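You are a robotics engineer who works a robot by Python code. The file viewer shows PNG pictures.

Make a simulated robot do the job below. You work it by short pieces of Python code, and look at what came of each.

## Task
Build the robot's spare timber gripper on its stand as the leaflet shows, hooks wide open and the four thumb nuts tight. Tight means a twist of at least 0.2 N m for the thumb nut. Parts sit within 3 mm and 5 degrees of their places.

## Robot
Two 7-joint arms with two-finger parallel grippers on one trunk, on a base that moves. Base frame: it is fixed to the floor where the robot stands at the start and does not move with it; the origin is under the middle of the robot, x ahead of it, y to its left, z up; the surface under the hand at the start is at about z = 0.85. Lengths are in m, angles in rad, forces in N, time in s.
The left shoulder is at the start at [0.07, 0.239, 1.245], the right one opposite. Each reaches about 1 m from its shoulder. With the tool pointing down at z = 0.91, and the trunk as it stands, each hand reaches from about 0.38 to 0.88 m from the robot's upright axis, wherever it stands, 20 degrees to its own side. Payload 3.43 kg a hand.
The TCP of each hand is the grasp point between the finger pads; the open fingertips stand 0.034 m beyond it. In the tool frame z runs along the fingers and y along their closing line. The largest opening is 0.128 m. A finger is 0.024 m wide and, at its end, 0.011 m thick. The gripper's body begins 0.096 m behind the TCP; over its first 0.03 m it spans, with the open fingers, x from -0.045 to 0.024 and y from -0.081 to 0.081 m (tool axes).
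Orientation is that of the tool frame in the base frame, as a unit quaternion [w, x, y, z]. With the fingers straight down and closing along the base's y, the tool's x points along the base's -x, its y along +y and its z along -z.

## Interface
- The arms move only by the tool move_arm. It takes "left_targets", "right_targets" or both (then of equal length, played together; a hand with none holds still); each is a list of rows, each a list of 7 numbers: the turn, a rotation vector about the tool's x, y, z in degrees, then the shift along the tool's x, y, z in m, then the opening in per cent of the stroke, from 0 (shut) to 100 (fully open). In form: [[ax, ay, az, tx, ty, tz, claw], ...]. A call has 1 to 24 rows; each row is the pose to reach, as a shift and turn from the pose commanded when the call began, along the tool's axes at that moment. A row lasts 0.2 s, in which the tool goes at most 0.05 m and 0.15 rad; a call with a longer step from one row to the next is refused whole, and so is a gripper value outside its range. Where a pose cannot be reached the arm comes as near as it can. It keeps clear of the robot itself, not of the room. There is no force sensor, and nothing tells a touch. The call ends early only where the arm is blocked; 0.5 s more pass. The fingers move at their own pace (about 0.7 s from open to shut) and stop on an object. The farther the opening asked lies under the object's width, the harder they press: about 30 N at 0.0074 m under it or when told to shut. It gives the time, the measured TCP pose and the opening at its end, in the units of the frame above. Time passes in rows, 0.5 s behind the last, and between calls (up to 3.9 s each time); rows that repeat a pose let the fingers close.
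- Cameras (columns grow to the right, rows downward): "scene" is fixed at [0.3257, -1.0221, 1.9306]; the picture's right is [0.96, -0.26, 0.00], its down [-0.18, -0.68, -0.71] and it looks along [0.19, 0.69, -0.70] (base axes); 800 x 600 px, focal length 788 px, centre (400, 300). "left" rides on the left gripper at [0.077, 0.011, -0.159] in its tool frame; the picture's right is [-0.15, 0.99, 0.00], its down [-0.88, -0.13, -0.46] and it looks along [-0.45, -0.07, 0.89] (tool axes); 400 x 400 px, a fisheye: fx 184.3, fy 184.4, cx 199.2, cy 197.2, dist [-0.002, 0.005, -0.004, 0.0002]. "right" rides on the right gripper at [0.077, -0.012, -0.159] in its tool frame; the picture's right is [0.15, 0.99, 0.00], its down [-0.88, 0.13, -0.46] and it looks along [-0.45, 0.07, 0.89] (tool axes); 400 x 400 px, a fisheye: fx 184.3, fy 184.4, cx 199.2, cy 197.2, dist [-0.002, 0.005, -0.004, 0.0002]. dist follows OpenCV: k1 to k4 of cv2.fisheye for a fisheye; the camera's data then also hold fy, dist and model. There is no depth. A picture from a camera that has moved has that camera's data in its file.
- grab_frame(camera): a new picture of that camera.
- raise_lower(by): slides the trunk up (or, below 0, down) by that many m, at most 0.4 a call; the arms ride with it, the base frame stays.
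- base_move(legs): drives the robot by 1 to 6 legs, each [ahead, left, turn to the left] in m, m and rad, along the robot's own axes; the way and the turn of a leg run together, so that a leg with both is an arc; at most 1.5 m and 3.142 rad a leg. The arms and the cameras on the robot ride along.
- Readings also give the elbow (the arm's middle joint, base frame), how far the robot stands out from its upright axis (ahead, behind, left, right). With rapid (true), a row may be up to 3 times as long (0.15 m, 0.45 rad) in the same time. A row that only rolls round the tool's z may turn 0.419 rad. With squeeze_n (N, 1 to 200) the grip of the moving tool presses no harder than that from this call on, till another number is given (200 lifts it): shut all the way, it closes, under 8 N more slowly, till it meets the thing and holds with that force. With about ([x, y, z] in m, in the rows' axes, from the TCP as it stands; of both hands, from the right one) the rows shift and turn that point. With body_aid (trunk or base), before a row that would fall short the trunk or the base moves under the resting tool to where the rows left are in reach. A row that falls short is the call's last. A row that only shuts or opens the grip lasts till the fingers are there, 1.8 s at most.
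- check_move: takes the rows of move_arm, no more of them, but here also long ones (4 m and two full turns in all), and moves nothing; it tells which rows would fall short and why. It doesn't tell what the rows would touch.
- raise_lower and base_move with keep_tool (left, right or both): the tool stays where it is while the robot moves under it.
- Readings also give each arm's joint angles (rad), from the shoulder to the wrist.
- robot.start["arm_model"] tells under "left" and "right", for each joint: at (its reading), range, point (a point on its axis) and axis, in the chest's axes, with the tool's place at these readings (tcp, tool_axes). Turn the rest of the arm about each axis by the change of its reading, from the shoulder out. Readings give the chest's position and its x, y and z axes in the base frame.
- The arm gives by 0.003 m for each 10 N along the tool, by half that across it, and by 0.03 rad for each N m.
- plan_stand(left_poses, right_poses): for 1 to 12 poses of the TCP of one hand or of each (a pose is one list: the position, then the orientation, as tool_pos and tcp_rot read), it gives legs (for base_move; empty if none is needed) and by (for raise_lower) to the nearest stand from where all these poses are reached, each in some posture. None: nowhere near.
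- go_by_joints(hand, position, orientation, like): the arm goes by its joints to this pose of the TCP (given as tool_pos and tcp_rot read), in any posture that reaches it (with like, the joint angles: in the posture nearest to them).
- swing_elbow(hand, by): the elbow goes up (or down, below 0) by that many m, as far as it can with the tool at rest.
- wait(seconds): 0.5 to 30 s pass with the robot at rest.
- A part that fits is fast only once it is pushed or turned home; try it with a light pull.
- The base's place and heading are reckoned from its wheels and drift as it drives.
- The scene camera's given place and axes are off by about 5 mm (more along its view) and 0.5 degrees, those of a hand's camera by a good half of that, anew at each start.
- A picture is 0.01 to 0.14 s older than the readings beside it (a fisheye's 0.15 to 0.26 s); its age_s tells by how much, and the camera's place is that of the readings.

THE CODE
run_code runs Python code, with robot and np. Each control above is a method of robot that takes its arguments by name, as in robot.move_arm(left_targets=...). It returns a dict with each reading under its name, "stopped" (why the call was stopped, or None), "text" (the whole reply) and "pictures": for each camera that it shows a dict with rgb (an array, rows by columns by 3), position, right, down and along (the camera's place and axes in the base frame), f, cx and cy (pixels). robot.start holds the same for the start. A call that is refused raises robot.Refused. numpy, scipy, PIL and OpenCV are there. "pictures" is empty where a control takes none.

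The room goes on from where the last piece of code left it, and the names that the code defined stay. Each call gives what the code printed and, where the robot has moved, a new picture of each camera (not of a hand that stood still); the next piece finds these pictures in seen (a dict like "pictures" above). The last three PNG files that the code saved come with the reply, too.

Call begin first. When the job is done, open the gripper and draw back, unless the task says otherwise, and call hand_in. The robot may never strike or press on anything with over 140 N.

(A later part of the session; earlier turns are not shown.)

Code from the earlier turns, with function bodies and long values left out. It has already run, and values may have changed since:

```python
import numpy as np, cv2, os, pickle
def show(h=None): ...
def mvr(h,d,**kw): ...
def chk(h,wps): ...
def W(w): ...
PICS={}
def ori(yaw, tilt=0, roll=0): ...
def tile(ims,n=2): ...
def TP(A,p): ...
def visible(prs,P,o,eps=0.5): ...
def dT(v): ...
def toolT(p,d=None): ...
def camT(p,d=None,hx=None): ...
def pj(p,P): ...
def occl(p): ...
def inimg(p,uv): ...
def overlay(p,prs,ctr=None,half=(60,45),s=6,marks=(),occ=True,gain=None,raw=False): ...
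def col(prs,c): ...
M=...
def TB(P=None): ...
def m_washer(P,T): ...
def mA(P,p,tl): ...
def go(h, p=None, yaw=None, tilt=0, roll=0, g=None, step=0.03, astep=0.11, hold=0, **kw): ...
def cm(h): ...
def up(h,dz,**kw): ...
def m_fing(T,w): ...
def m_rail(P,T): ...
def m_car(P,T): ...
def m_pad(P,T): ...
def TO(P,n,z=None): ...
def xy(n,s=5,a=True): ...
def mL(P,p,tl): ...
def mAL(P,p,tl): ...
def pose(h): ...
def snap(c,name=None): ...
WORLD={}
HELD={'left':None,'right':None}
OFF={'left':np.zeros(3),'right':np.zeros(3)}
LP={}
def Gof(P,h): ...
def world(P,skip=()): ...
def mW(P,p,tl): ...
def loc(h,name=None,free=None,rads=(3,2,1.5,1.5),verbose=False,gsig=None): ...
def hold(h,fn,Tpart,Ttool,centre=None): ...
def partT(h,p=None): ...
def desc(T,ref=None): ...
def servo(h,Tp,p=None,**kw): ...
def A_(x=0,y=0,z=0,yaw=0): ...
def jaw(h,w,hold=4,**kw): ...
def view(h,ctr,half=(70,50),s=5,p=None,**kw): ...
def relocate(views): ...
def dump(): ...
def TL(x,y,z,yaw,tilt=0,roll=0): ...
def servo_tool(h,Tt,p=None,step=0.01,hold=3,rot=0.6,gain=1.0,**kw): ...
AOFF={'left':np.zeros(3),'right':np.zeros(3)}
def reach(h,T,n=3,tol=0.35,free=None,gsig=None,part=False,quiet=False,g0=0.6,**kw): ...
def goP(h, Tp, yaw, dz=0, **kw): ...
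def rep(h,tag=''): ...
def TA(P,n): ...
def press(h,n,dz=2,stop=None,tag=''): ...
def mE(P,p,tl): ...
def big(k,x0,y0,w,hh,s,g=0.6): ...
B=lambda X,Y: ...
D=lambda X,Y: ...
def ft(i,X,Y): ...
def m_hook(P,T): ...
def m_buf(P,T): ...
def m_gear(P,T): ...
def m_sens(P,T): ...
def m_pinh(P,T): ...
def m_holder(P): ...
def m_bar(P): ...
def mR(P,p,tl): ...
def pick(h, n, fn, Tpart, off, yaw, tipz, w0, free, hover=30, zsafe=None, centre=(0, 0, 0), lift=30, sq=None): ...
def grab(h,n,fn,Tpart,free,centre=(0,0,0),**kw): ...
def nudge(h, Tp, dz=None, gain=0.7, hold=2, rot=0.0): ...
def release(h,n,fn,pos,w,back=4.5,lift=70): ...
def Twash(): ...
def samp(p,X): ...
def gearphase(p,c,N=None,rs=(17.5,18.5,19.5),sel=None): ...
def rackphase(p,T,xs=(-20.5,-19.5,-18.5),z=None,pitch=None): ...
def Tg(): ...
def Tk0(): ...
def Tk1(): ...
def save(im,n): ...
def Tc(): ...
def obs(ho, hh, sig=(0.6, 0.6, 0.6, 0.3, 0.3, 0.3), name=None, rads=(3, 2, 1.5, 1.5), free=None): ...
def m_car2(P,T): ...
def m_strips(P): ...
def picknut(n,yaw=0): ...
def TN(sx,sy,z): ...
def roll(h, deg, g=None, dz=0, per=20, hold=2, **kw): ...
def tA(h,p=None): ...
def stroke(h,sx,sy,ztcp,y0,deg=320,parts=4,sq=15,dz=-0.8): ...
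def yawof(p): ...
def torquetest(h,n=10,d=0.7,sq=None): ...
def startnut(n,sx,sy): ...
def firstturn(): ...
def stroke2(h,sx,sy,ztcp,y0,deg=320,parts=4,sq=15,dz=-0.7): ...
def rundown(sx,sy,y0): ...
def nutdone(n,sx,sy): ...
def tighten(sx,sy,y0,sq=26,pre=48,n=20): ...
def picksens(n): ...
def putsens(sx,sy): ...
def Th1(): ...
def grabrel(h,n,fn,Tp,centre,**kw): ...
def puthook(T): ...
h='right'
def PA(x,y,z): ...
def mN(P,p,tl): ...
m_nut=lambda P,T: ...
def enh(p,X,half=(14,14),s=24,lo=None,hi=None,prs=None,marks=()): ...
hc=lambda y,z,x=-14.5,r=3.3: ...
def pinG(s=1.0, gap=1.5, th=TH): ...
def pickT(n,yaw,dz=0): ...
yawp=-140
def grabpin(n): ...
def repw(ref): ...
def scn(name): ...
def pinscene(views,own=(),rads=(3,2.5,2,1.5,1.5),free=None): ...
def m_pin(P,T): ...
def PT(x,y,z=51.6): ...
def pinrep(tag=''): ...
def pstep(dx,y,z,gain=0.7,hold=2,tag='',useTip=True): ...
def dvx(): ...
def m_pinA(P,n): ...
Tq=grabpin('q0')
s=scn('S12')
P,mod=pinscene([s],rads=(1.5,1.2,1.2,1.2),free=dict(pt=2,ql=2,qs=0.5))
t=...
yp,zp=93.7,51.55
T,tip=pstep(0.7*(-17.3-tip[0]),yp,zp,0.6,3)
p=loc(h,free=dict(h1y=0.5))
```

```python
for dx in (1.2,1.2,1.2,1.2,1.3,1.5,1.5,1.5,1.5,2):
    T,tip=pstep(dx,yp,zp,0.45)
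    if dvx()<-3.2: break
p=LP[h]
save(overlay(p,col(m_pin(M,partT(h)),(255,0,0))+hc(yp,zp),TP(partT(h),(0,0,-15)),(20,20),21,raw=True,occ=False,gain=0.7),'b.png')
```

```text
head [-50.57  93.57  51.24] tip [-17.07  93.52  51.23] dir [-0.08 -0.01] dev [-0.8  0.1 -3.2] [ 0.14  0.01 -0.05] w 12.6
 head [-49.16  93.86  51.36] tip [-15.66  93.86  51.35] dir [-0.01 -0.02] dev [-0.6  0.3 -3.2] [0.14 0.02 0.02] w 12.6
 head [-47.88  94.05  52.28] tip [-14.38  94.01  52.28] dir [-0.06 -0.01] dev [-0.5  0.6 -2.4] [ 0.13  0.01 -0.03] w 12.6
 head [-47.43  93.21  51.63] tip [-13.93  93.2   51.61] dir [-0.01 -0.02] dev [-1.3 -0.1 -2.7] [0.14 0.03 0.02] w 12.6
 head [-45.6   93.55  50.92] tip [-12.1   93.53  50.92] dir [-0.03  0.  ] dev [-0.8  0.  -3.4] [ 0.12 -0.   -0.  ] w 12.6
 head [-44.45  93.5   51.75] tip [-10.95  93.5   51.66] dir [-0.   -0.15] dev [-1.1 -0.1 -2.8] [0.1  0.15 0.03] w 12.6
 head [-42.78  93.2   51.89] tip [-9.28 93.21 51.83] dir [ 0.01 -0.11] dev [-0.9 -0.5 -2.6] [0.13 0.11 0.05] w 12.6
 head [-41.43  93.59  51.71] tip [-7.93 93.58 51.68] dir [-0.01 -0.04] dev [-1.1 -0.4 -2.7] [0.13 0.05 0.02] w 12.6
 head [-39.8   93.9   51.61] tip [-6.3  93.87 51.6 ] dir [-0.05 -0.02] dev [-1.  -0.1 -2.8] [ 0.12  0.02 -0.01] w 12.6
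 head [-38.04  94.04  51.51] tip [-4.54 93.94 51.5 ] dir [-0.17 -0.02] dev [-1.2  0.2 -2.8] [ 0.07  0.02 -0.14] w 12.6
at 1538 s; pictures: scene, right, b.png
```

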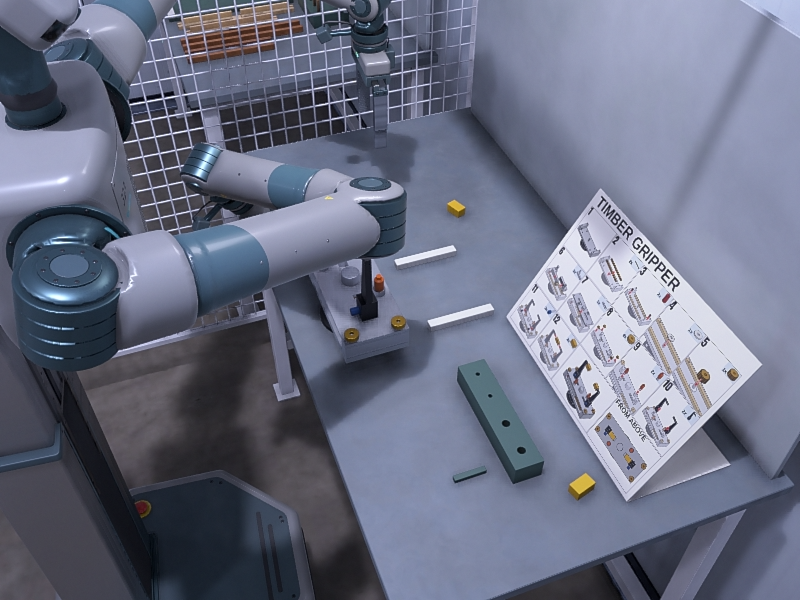

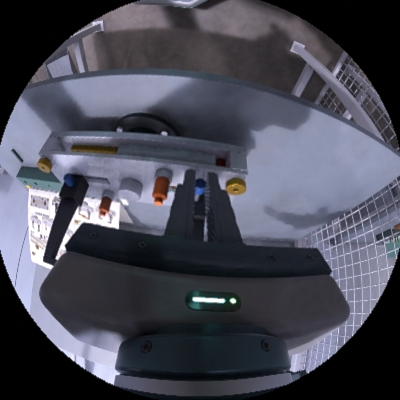

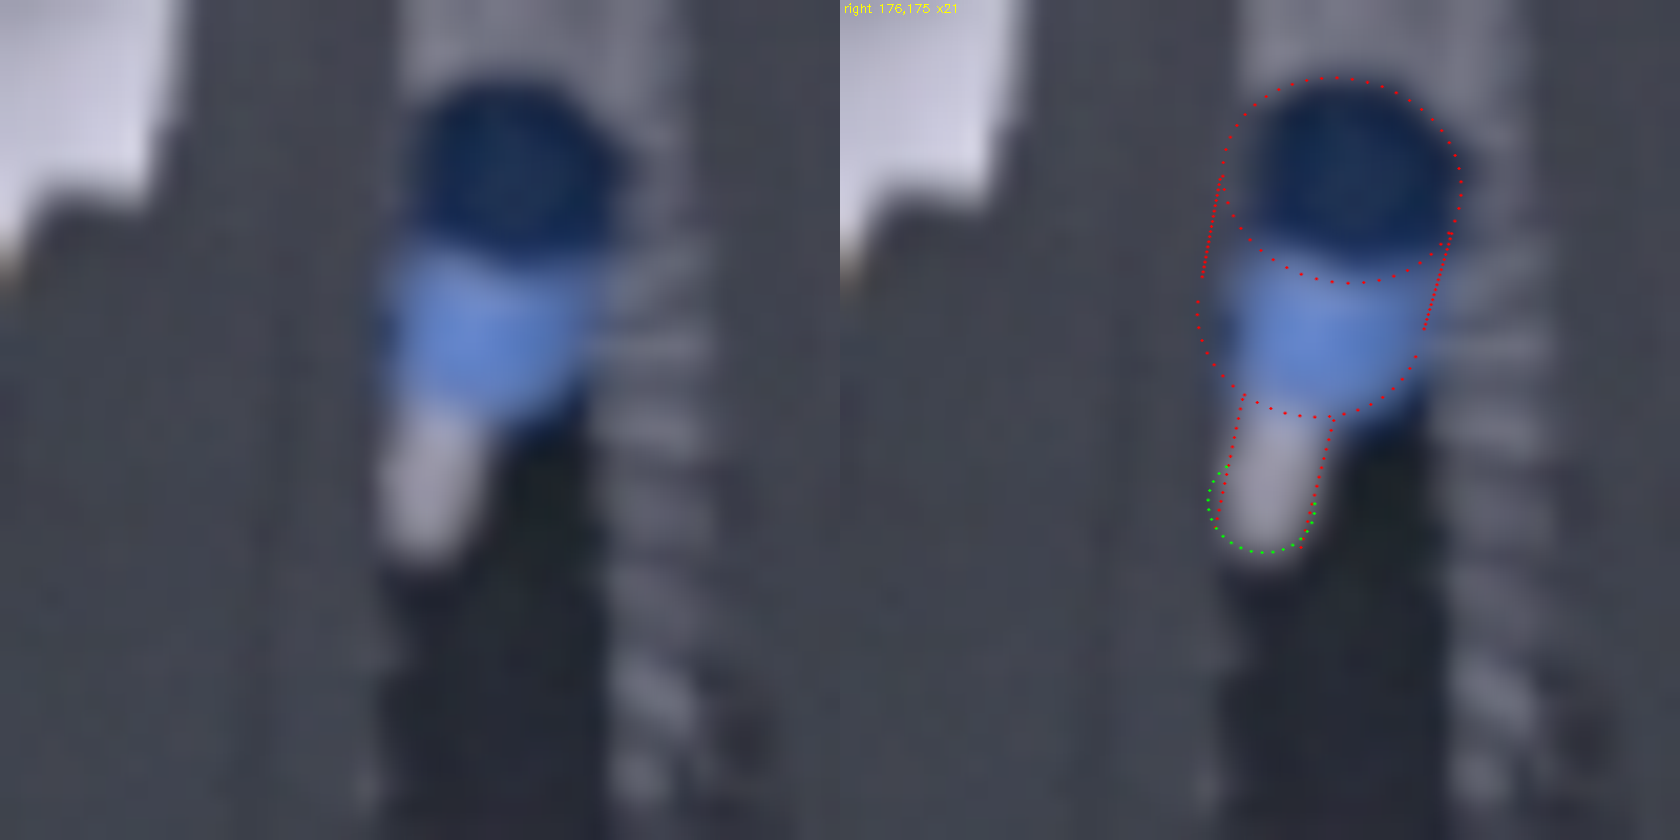

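```python
yp=93.9
for dx in (3,3,3,2.5,2,2,2,2,2,1.5,1.5,1.2,1.2,1.2,1.2,1.2,1.2):
    T,tip=pstep(dx,yp,zp,0.35 if T[0][0]<-16 else 0)
    if (dvx()<-3.8 and T[0][0]<-16.5) or dvx()<-6.0: break
p=LP[h]
save(overlay(p,col(m_pin(M,partT(h)),(255,0,0)),TP(partT(h),(0,0,-5)),(20,20),21,raw=True,occ=False,gain=0.7),'b.png')
```

```text
head [-34.82  94.13  51.57] tip [-1.32 94.05 51.56] dir [-0.14 -0.  ] dev [-1.   0.3 -2.8] [ 0.07  0.   -0.1 ] w 12.6
 head [-31.83  93.74  51.49] tip [ 1.67 93.75 51.47] dir [ 0.02 -0.03] dev [-1.  -0.1 -2.9] [0.14 0.03 0.05] w 12.6
 head [-28.48  93.98  51.64] tip [ 5.02 93.96 51.59] dir [-0.03 -0.09] dev [-0.6  0.1 -2.7] [0.1  0.09 0.  ] w 12.6
 head [-26.    93.53  51.7 ] tip [ 7.5  93.53 51.72] dir [-0.01  0.04] dev [-0.7 -0.4 -2.7] [ 0.14 -0.03  0.02] w 12.6
 head [-24.72  93.43  51.63] tip [ 8.78 93.4  51.62] dir [-0.05 -0.02] dev [-1.4 -0.5 -2.7] [ 0.07  0.02 -0.02] w 12.6
 head [-22.85  93.19  52.1 ] tip [10.65 93.21 52.13] dir [0.03 0.04] dev [-1.5 -0.9 -2.2] [-0.17 -0.07  0.07] w 12.6
 head [-21.38  93.16  52.1 ] tip [12.12 93.18 52.23] dir [0.02 0.23] dev [-2.1 -1.2 -2.1] [-0.09 -0.25  0.06] w 12.6
 head [-19.47  93.59  52.24] tip [14.03 93.6  52.27] dir [0.02 0.05] dev [-2.2 -1.  -1.7] [-0.16 -0.07  0.06] w 12.6
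 head [-17.11  94.01  51.71] tip [16.39 93.96 51.89] dir [-0.09  0.32] dev [-1.9 -0.6 -2.1] [-0.1  -0.34 -0.05] w 12.6
 head [-15.86  94.    51.52] tip [17.64 93.88 51.69] dir [-0.19  0.28] dev [-2.1 -0.5 -2.1] [-0.19 -0.31 -0.16] w 12.6
 head [-14.85  93.99  50.91] tip [18.65 93.84 51.14] dir [-0.26  0.38] dev [-2.7 -0.5 -2.8] [-0.18 -0.41 -0.23] w 12.6
 head [-13.25  93.85  50.66] tip [20.25 93.8  50.75] dir [-0.09  0.16] dev [-2.2 -0.8 -2.9] [-0.16 -0.18 -0.06] w 12.6
 head [-12.76  94.08  50.96] tip [20.74 94.03 51.  ] dir [-0.09  0.06] dev [-2.9 -0.5 -2.6] [-0.15 -0.09 -0.06] w 12.6
 head [-12.78  94.09  50.99] tip [20.72 94.02 50.98] dir [-0.11 -0.01] dev [-4.  -0.5 -2.5] [-0.2  -0.02 -0.08] w 12.6
 head [-12.56  94.19  51.  ] tip [20.94 94.09 50.95] dir [-0.18 -0.09] dev [-5.  -0.3 -2.4] [-0.26  0.06 -0.15] w 12.5
 head [-12.07  94.49  50.89] tip [21.43 94.34 50.73] dir [-0.26 -0.27] dev [-5.6  0.  -2.5] [-0.39  0.23 -0.23] w 12.5
 head [-11.79  94.46  51.15] tip [21.71 94.33 50.88] dir [-0.23 -0.47] dev [-6.5  0.  -2.1] [-0.44  0.43 -0.2 ] w 12.5
at 1550 s; pictures: scene, right, b.png
```

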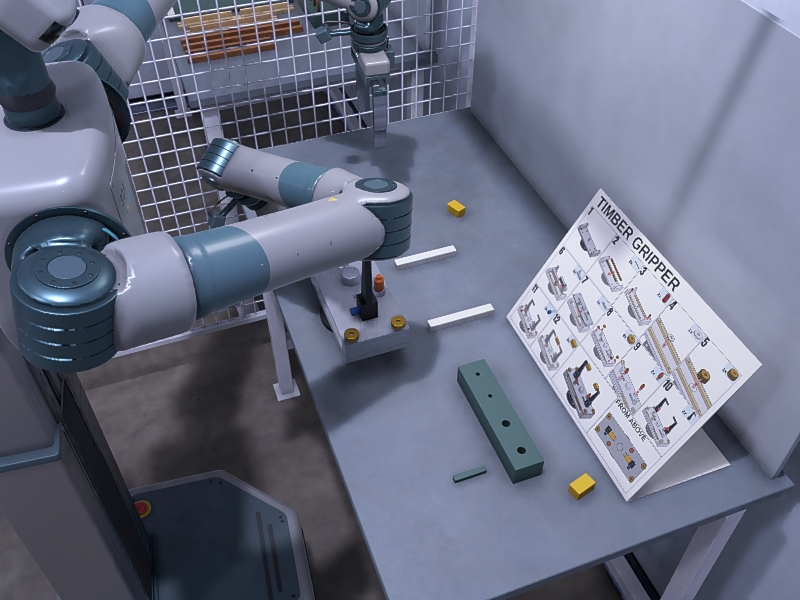

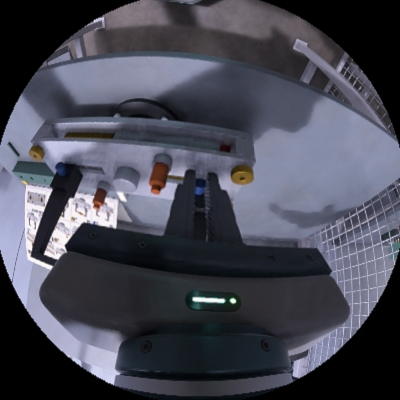

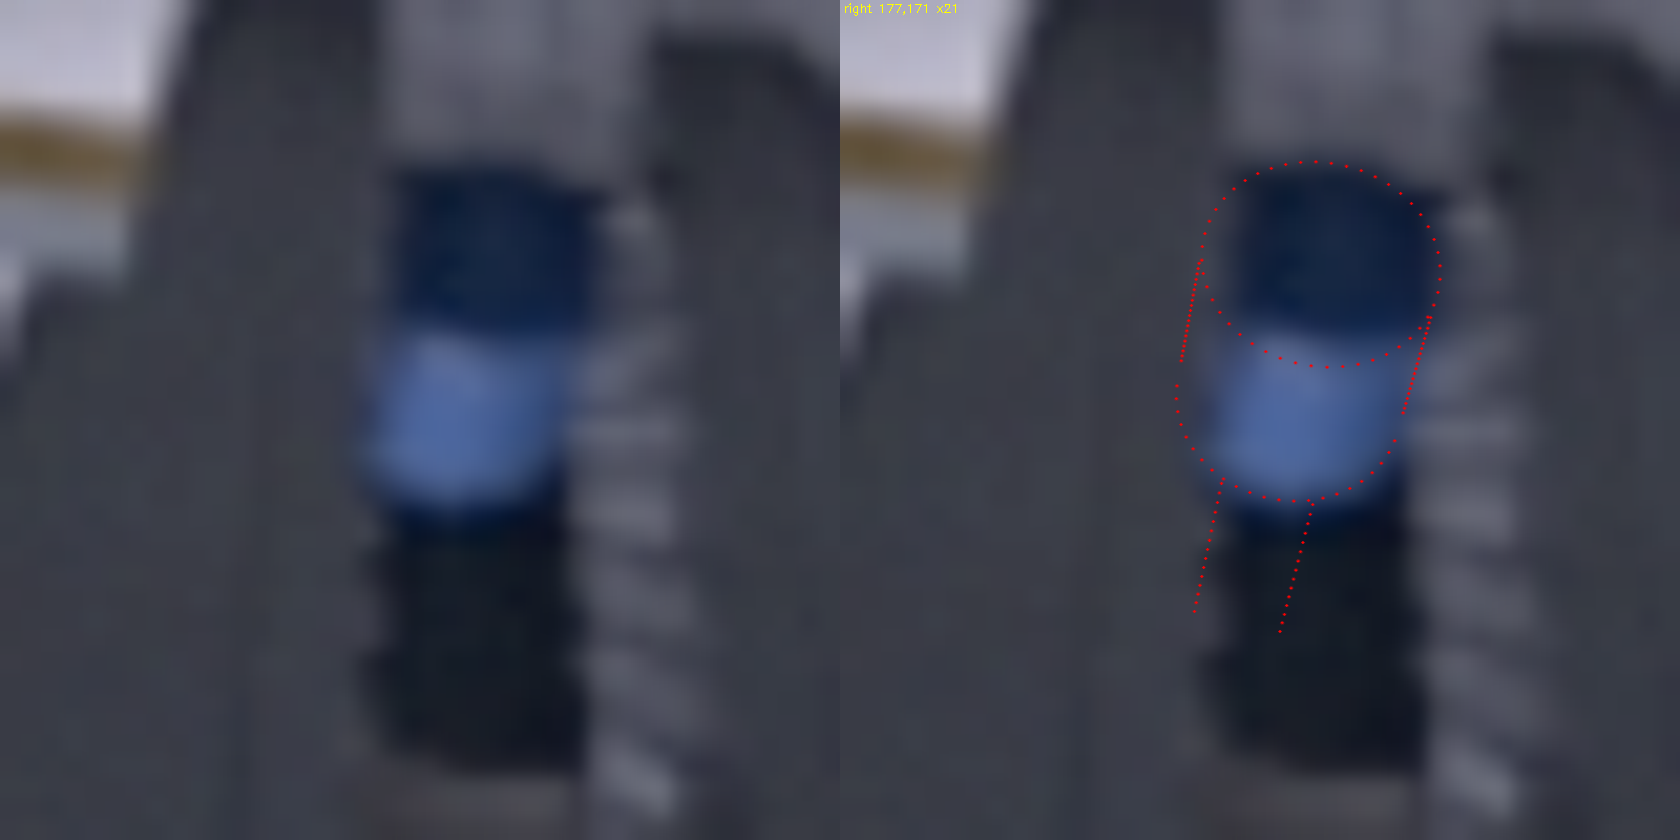

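```python
T,tip=pstep(-3.3,yp,zp,0)
print(jaw(h,21,hold=4)); HELD[h]=None
M.update(q0x=-13.6,q0y=94.,q0z=51.5)
WORLD['q0']=lambda P:m_pinA(P,'q0')
mvr(h,TB()[1]@np.array([-6,0,3])/1000,step=0.005)
mvr(h,TB()[1]@np.array([-22,0,14])/1000,step=0.01,hold=2)
go(h,PA(-80,94,112),5.5,tilt=30,step=0.015,hold=2)
jaw(h,44)
p=loc(h,'R12',free=dict(h1x=1,h1y=1,q0x=1,q0y=1,h0y=1))
save(view(h,PA(-20,94,51),(36,36),12,raw=True,gain=0.7),'a.png'); dump()
```

```text
head [-11.84  94.51  51.37] tip [21.66 94.35 51.26] dir [-0.28 -0.19] dev [-3.3  0.1 -2. ] [-0.35  0.15 -0.25] w 12.5
21.6
h1x=0.74(0.50) h1y=93.45(0.20) q0x=-14.09(0.80) q0y=93.95(0.72) h0y=-93.57(0.25) | [(1465, 0.25)]
at 1556 s; pictures: scene, right, a.png
```

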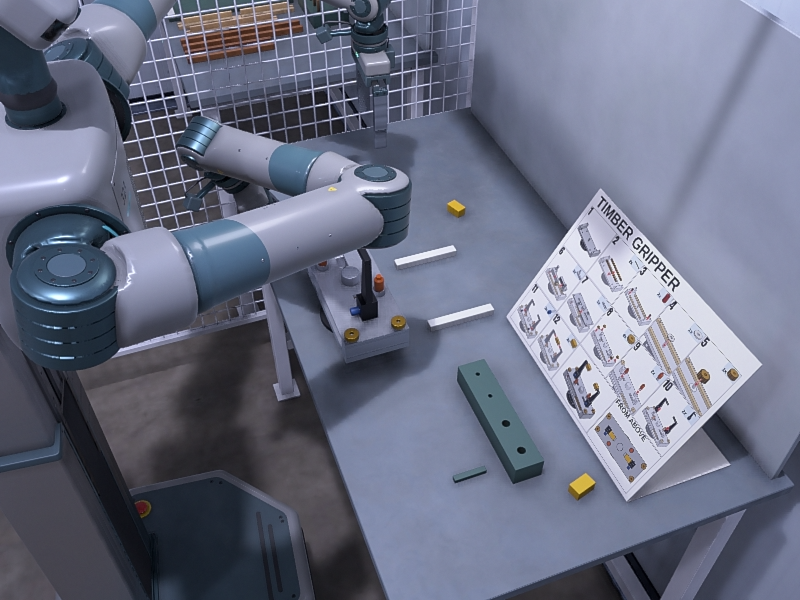

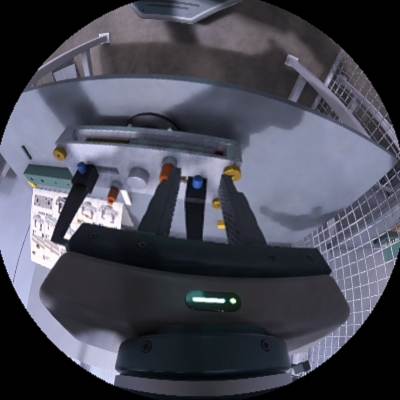

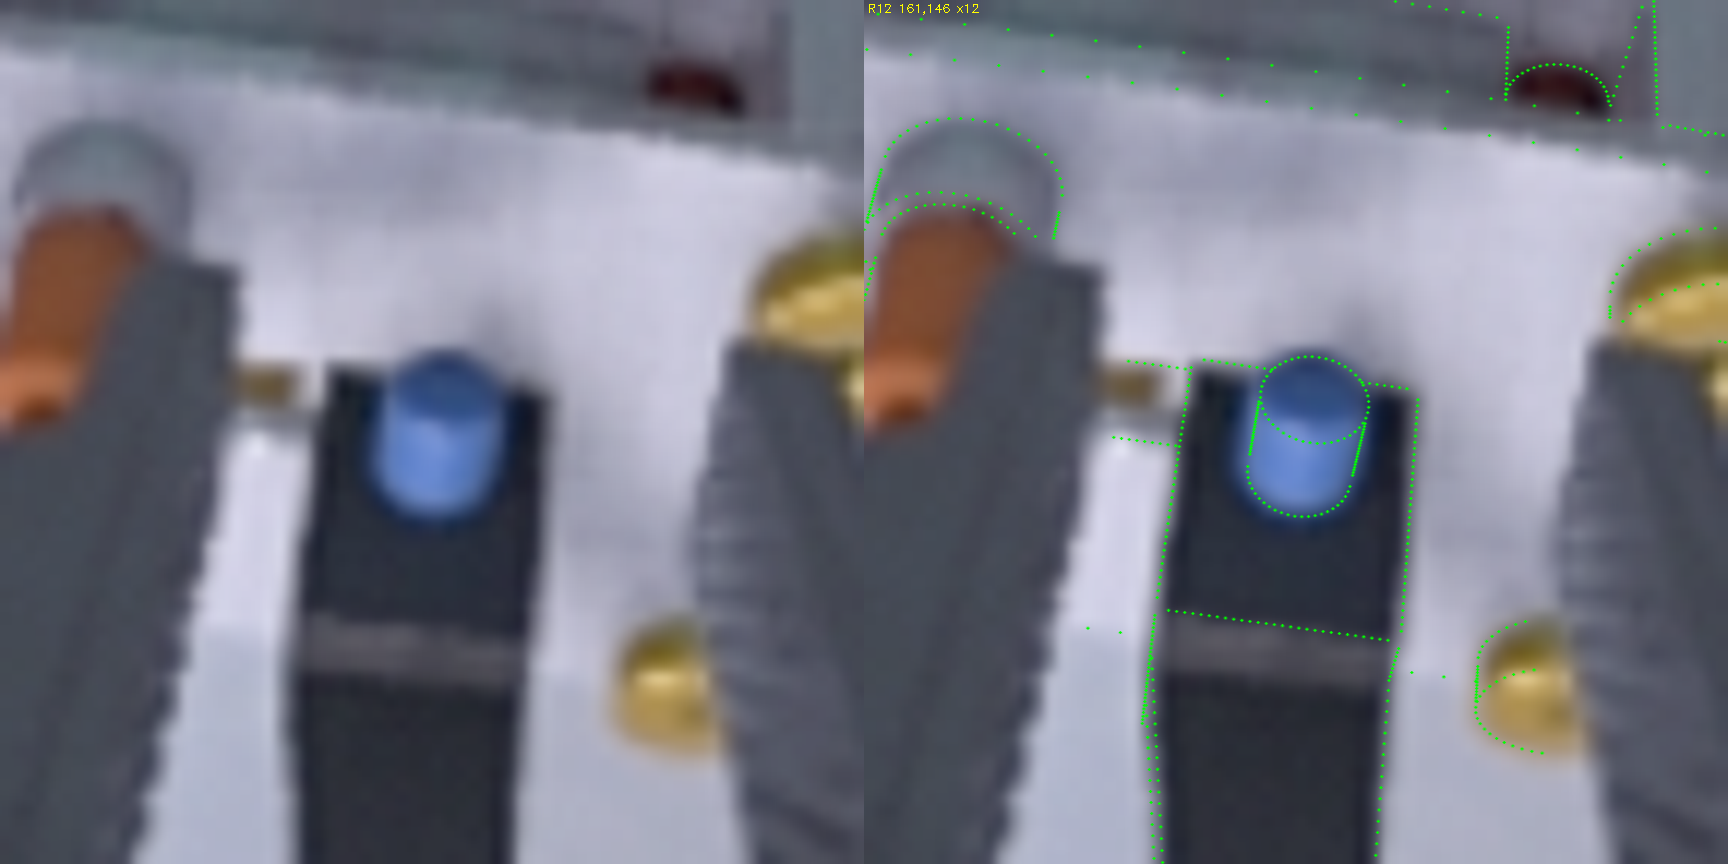

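```python
for n in('d0','d1'):
    T=TO(M,n); ims=[]
    for sgn in(1,-1):
        X=TP(T,(sgn*18,0,9)); nrm=T[1][:,0]*sgn; c=[]
        for k,p in PICS.items():
            if p.get('cam') in('left','right','scene') and ('tool' in p or p['cam']=='scene') and not k.startswith('leaf'):
                try: C=camT(p)
                except Exception as e: continue
                d=C[0]-X; D=np.linalg.norm(d); cs=d@nrm/D; uv=pj(p,X)
                if cs>0.15 and inimg(p,uv)[0] and (X-C[0])@C[1][:,2]>0 and visible(occl(p),X[None],C[0])[0]:
                    f=788 if p['cam']=='scene' else 184*(0.6 if p['cam']=='left' else 1)
                    c.append((cs*(f/D)**2,k,round(D),round(cs,2)))
        c.sort(reverse=True); c=[x for i,x in enumerate(c) if not (PICS[x[1]]['cam']=='scene' and any(PICS[y[1]]['cam']=='scene' for y in c[:i]))]
        print(n,sgn,[(x[1:]) for x in c[:4]])
        row=[overlay(PICS[x[1]],None,X,(18,18),12,marks=()) for x in c[:4]]
        while len(row)<4: row.append(np.zeros((432,432,3),np.uint8))
        ims+=row
    save(tile(ims,4),'a.png' if n=='d0' else 'b.png')
```

```text
d0 1 [('Ls6', 351, np.float64(0.48)), ('Ls5', 310, np.float64(0.26))]
d0 -1 [('sc', 1715, np.float64(0.55)), ('Rs2', 595, np.float64(0.58)), ('Q3', 643, np.float64(0.66)), ('Q2', 652, np.float64(0.65))]
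d1 1 [('F3', 390, np.float64(0.17))]
d1 -1 [('G0', 318, np.float64(0.56)), ('sc', 1277, np.float64(0.46)), ('F5', 320, np.float64(0.49)), ('Rs1', 329, np.float64(0.33))]
at 1556 s; pictures: a.png, b.png
```

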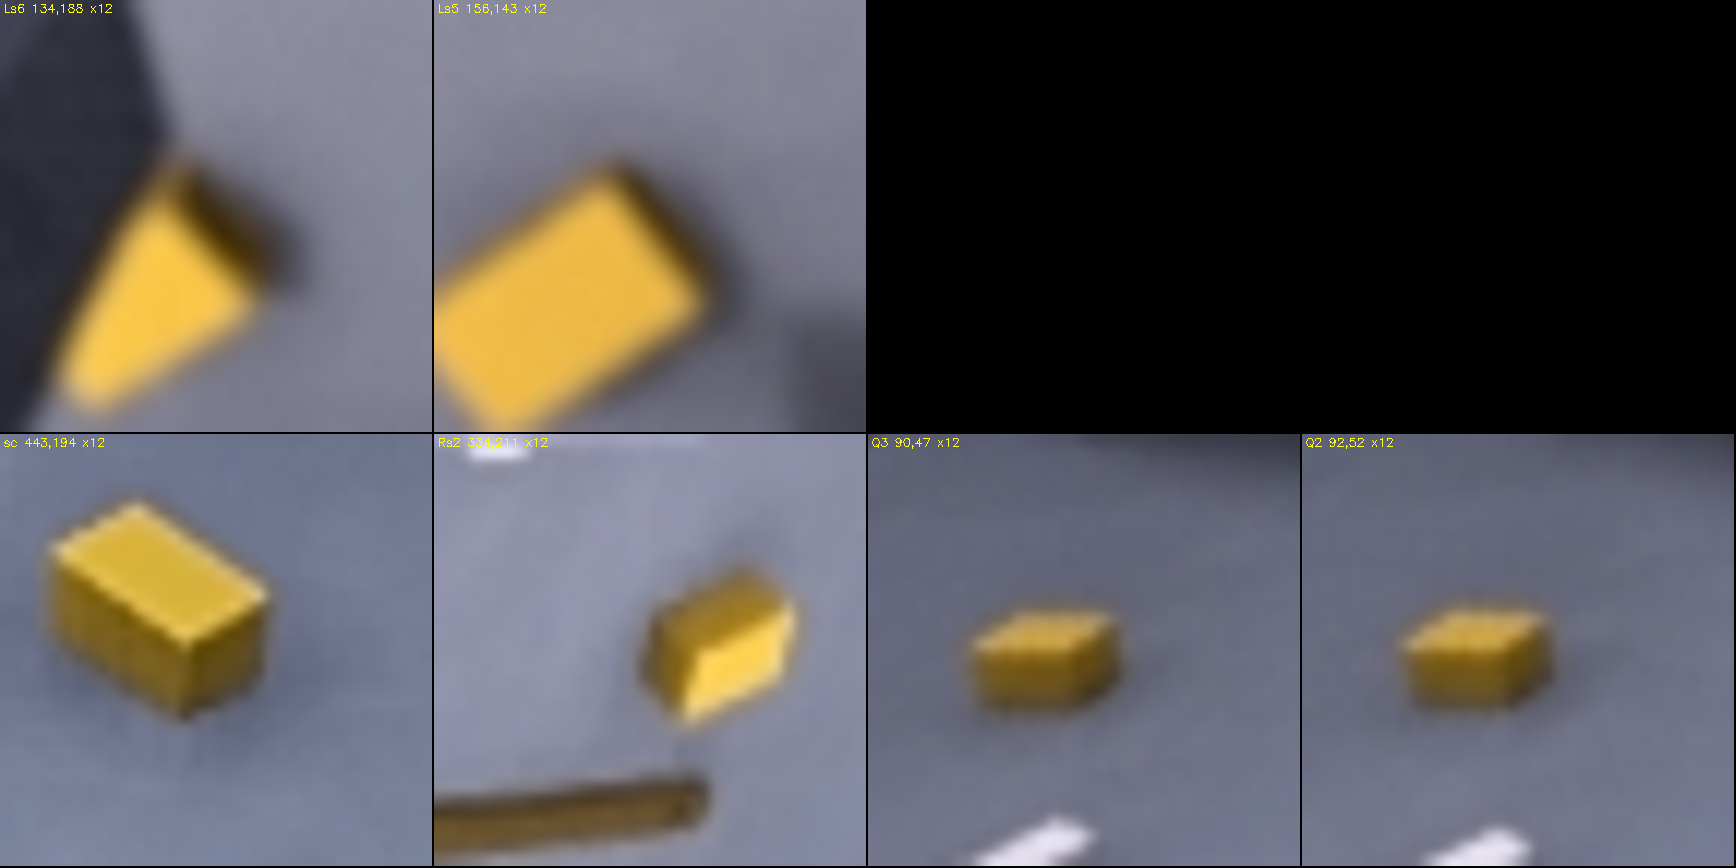

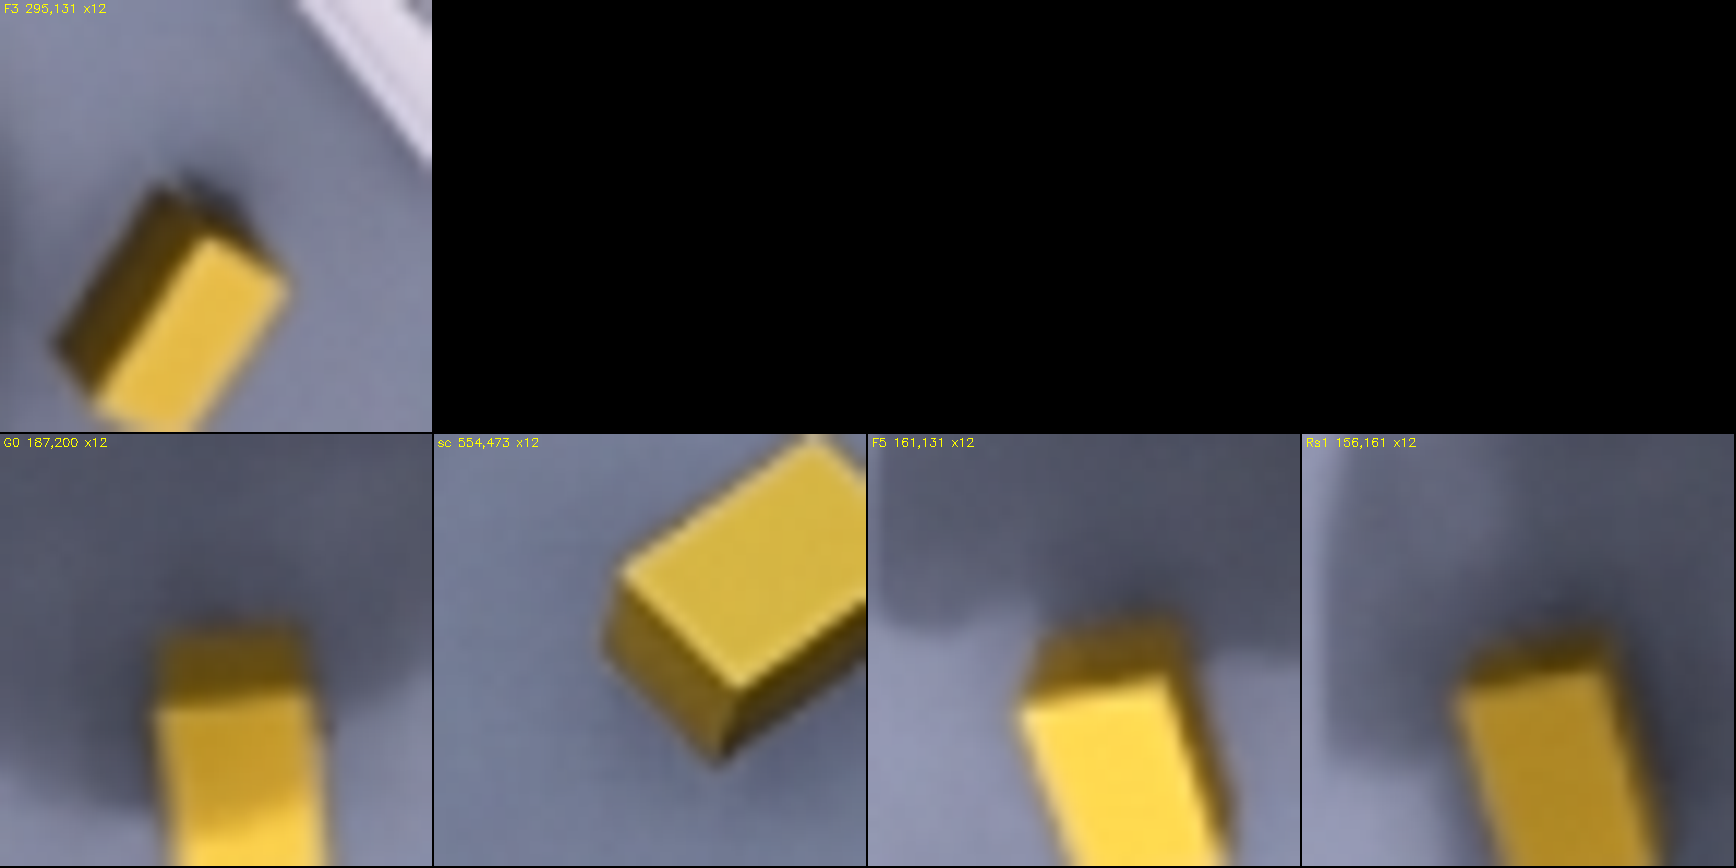

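```python
go(h,PA(-86,70,150),5.5,tilt=22,g=W(0.002),step=0.02)
t=chk(h,[(PA(-85,0,190)/1000,ori(5.5,30)),(PA(-75,0,195)/1000,ori(5.5,38))]); print(t)
go(h,PA(-85,0,190),5.5,tilt=30,step=0.02,hold=3); show(h)
p=loc(h,'U0')
if t.startswith('every'):
    go(h,PA(-75,0,195),5.5,tilt=38,step=0.02,hold=3); show(h)
    p=loc(h,'U1')
save(view(h,PA(0,0,130),(110,55),4,raw=False,gain=0.7),'b.png')
save(tile([view(h,PA(0,s*75,160),(36,26),12,raw=True,gain=0.7) for s in(1,-1)],1),'a.png')
```

```text
every row is in reach
right [0.4154 0.0125 1.0894] rpy [  0.18 -29.94   5.5 ] w 0.0 q [1.682, -0.243, -1.761, 2.262, -1.977, 1.728, -0.724] elb [0.5339, -0.2242, 1.376] stop None t 1559.2
right [0.4265 0.0121 1.095 ] rpy [  0.16 -38.     5.5 ] w 0.0 q [1.714, -0.29, -1.817, 2.283, -2.063, 1.796, -0.653] elb [0.5269, -0.2054, 1.3837] stop None t 1560.3
at 1560 s; pictures: scene, right, b.png, a.png
```

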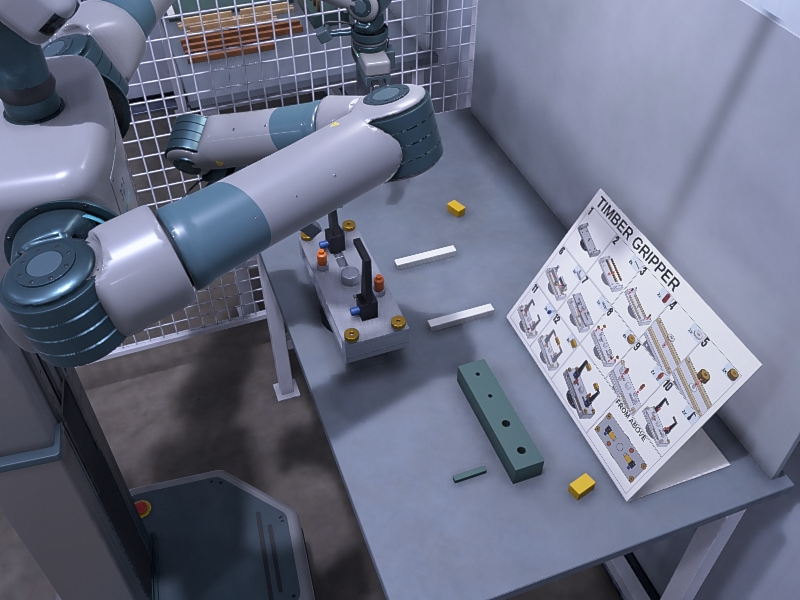

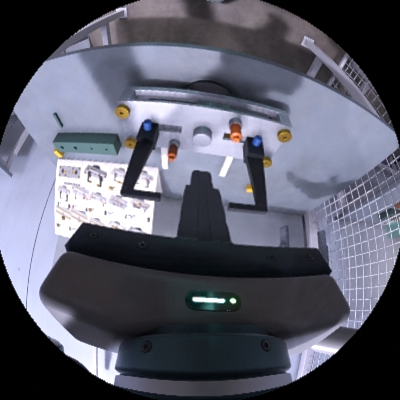

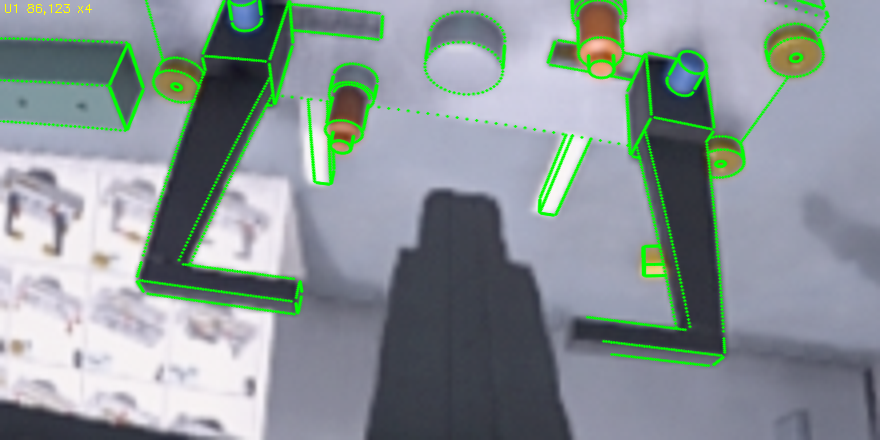

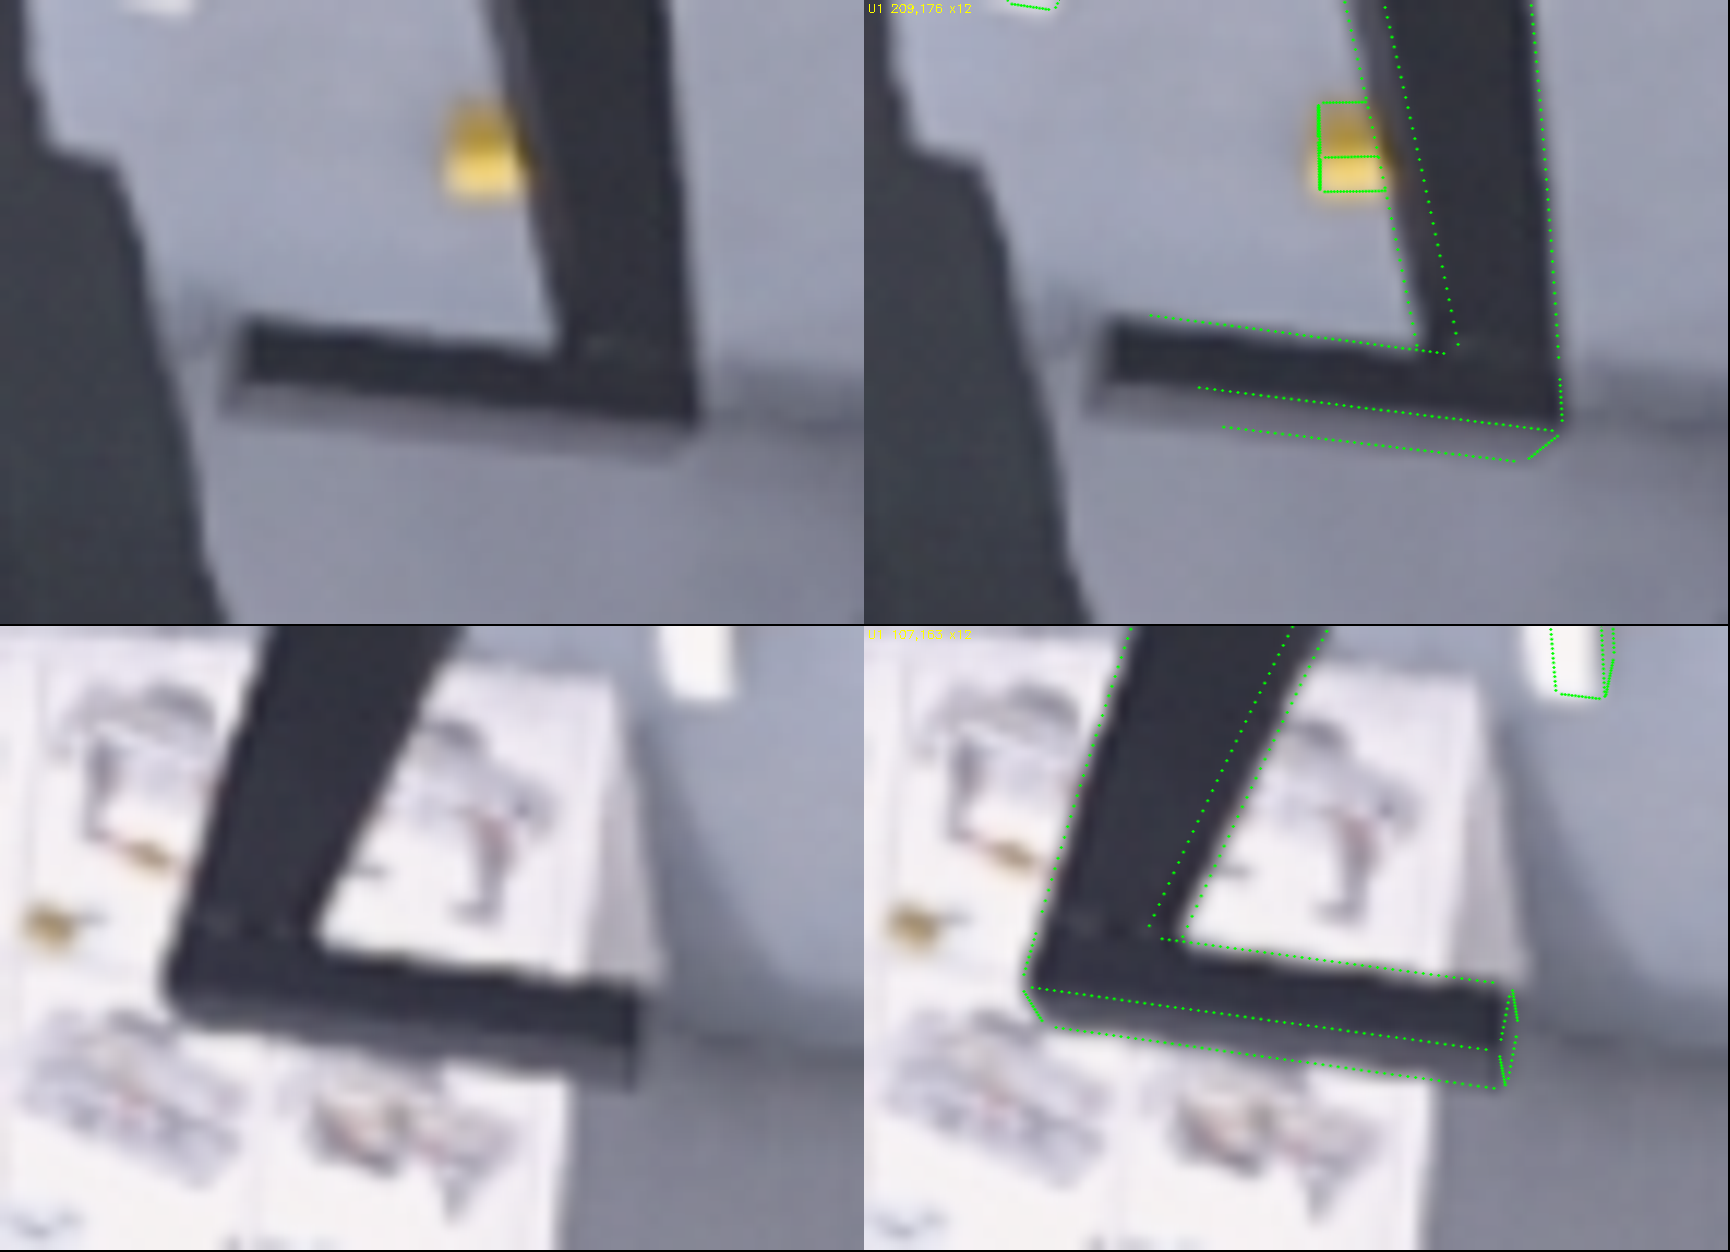

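```python
go(h,PA(-88,-60,200),5.5,tilt=12,g=W(0.04))
go(h,(470,-230,1110),5.5,tilt=0)
go(h,(700,-430,1030),20,tilt=0)
go(h,(755,-450,960),20,tilt=0,step=0.02,hold=3); show(h)
p=loc(h,'V0',free=xy('d1',2)); print(p['dev'])
save(view(h,TO(M,'d1')[0],(70,60),6,raw=True),'a.png')
```

```text
right [ 0.7537 -0.4494  0.9567] rpy [-0.13 -0.09 19.9 ] w 0.0399 q [1.436, 0.726, -1.703, 1.356, -1.63, 1.328, -2.845] elb [0.4665, -0.6177, 1.277] stop None t 1569.6
d1x=762.28(0.39) d1y=-447.90(0.28) d1a=20.15(0.86) | [(661, 0.48)]
[-0.4389  1.2293 -3.4138]
at 1570 s; pictures: scene, right, a.png
```

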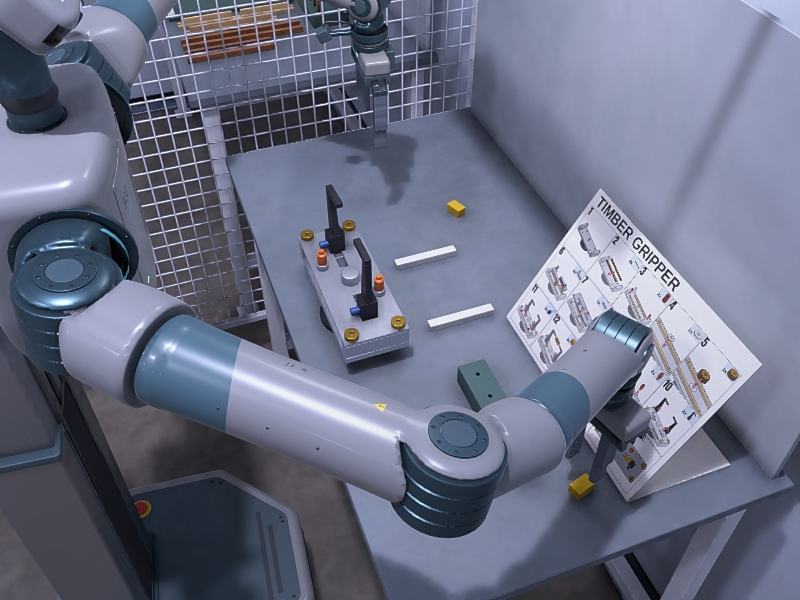

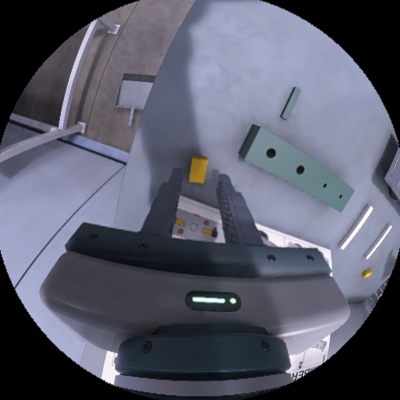

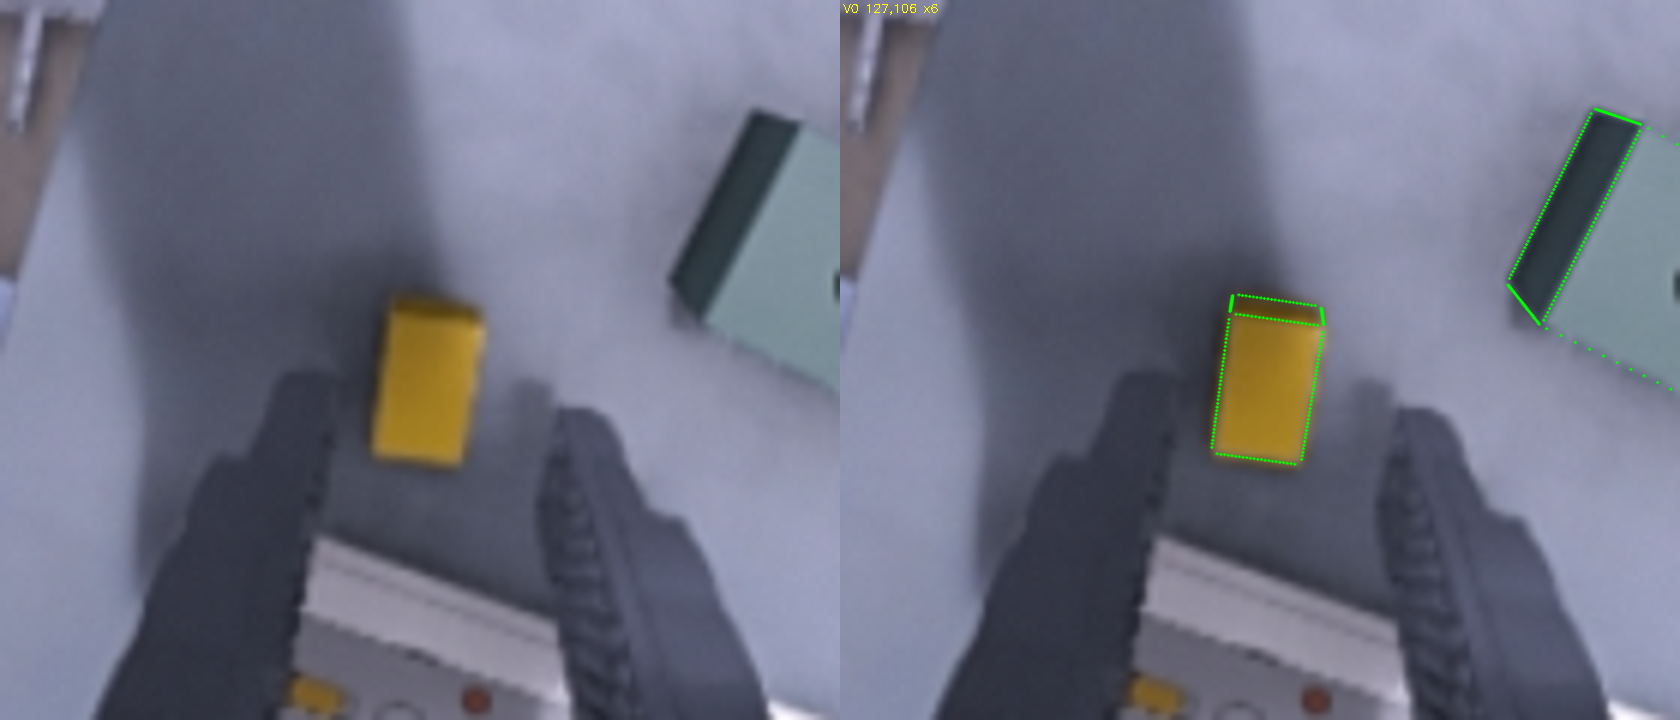

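```python
pick(h,'d1',m_pad,lambda:TO(M,'d1'),(0,0),M['d1a'],2.0,40,xy('d1',1),hover=25)
p=loc(h,'V1',free=xy('d1',0.7)); print(desc(toolT(p),TO(M,'d1')), p['d'], pose(h)[0]); show(h)
grabrel(h,'d1',m_pad,TO(M,'d1'),(0,0,9))
up(h,30,step=0.01,hold=2)
p=loc(h,'V2',gsig=(0.5,0.3,0.4,0.2,0.3,0.3))
save(view(h,partT(h)[0],(40,40),10,raw=True),'a.png')
```

```text
d1x=762.90(0.33) d1y=-447.50(0.26) d1a=20.65(0.59) | [(587, 0.31)]
dev [ 1.  -0.  -1.8]
 err [ 0.26 -0.09  0.19] [-0.23 -0.33 -0.1 ] dev [ 0.7 -0.4 -2. ] [-0.36 -0.46 -0.12]
 err [1.5  0.03 0.85] [-0.07  0.18 -0.09] dev [ 2.1 -0.3 -1.2] [-0.28 -0.08 -0.16]
 err [-1.8   0.41 -0.98] [-0.09  0.17 -0.09] dev [ 0.1  0.1 -2.3] [-0.34 -0.02 -0.19]
d1x=762.71(0.34) d1y=-447.86(0.27) d1a=20.96(0.61) | [(497, 0.37)]
d1x=762.65(0.32) d1y=-447.94(0.26) d1a=21.04(0.52) | [(498, 0.36)]
[-1.38  1.1  35.04] rot [  -1.61 -179.76    0.08] [ 0.0229  0.3621 -0.2331 -0.0978 -0.0676  0.0588] [ 0.7606 -0.4477  0.8849]
right [ 0.7606 -0.4477  0.8849] rpy [-0.07  0.25 19.9 ] w 0.0399 q [1.333, 0.665, -1.712, 1.229, -1.656, 1.239, -2.901] elb [0.4759, -0.6011, 1.2399] stop None t 1574.0
w 20.9 G [-1.54  0.01 35.04] [[-1.0, 0.018, 0.004], [0.018, 1.0, -0.001], [-0.004, -0.001, -1.0]]
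gr0=-0.03(0.29) gr1=0.01(0.25) gr2=-0.00(0.38) gr3=0.00(0.20) gr4=0.01(0.30) gr5=0.01(0.30) | [(545, 0.5)]
at 1577 s; pictures: scene, right, a.png
```

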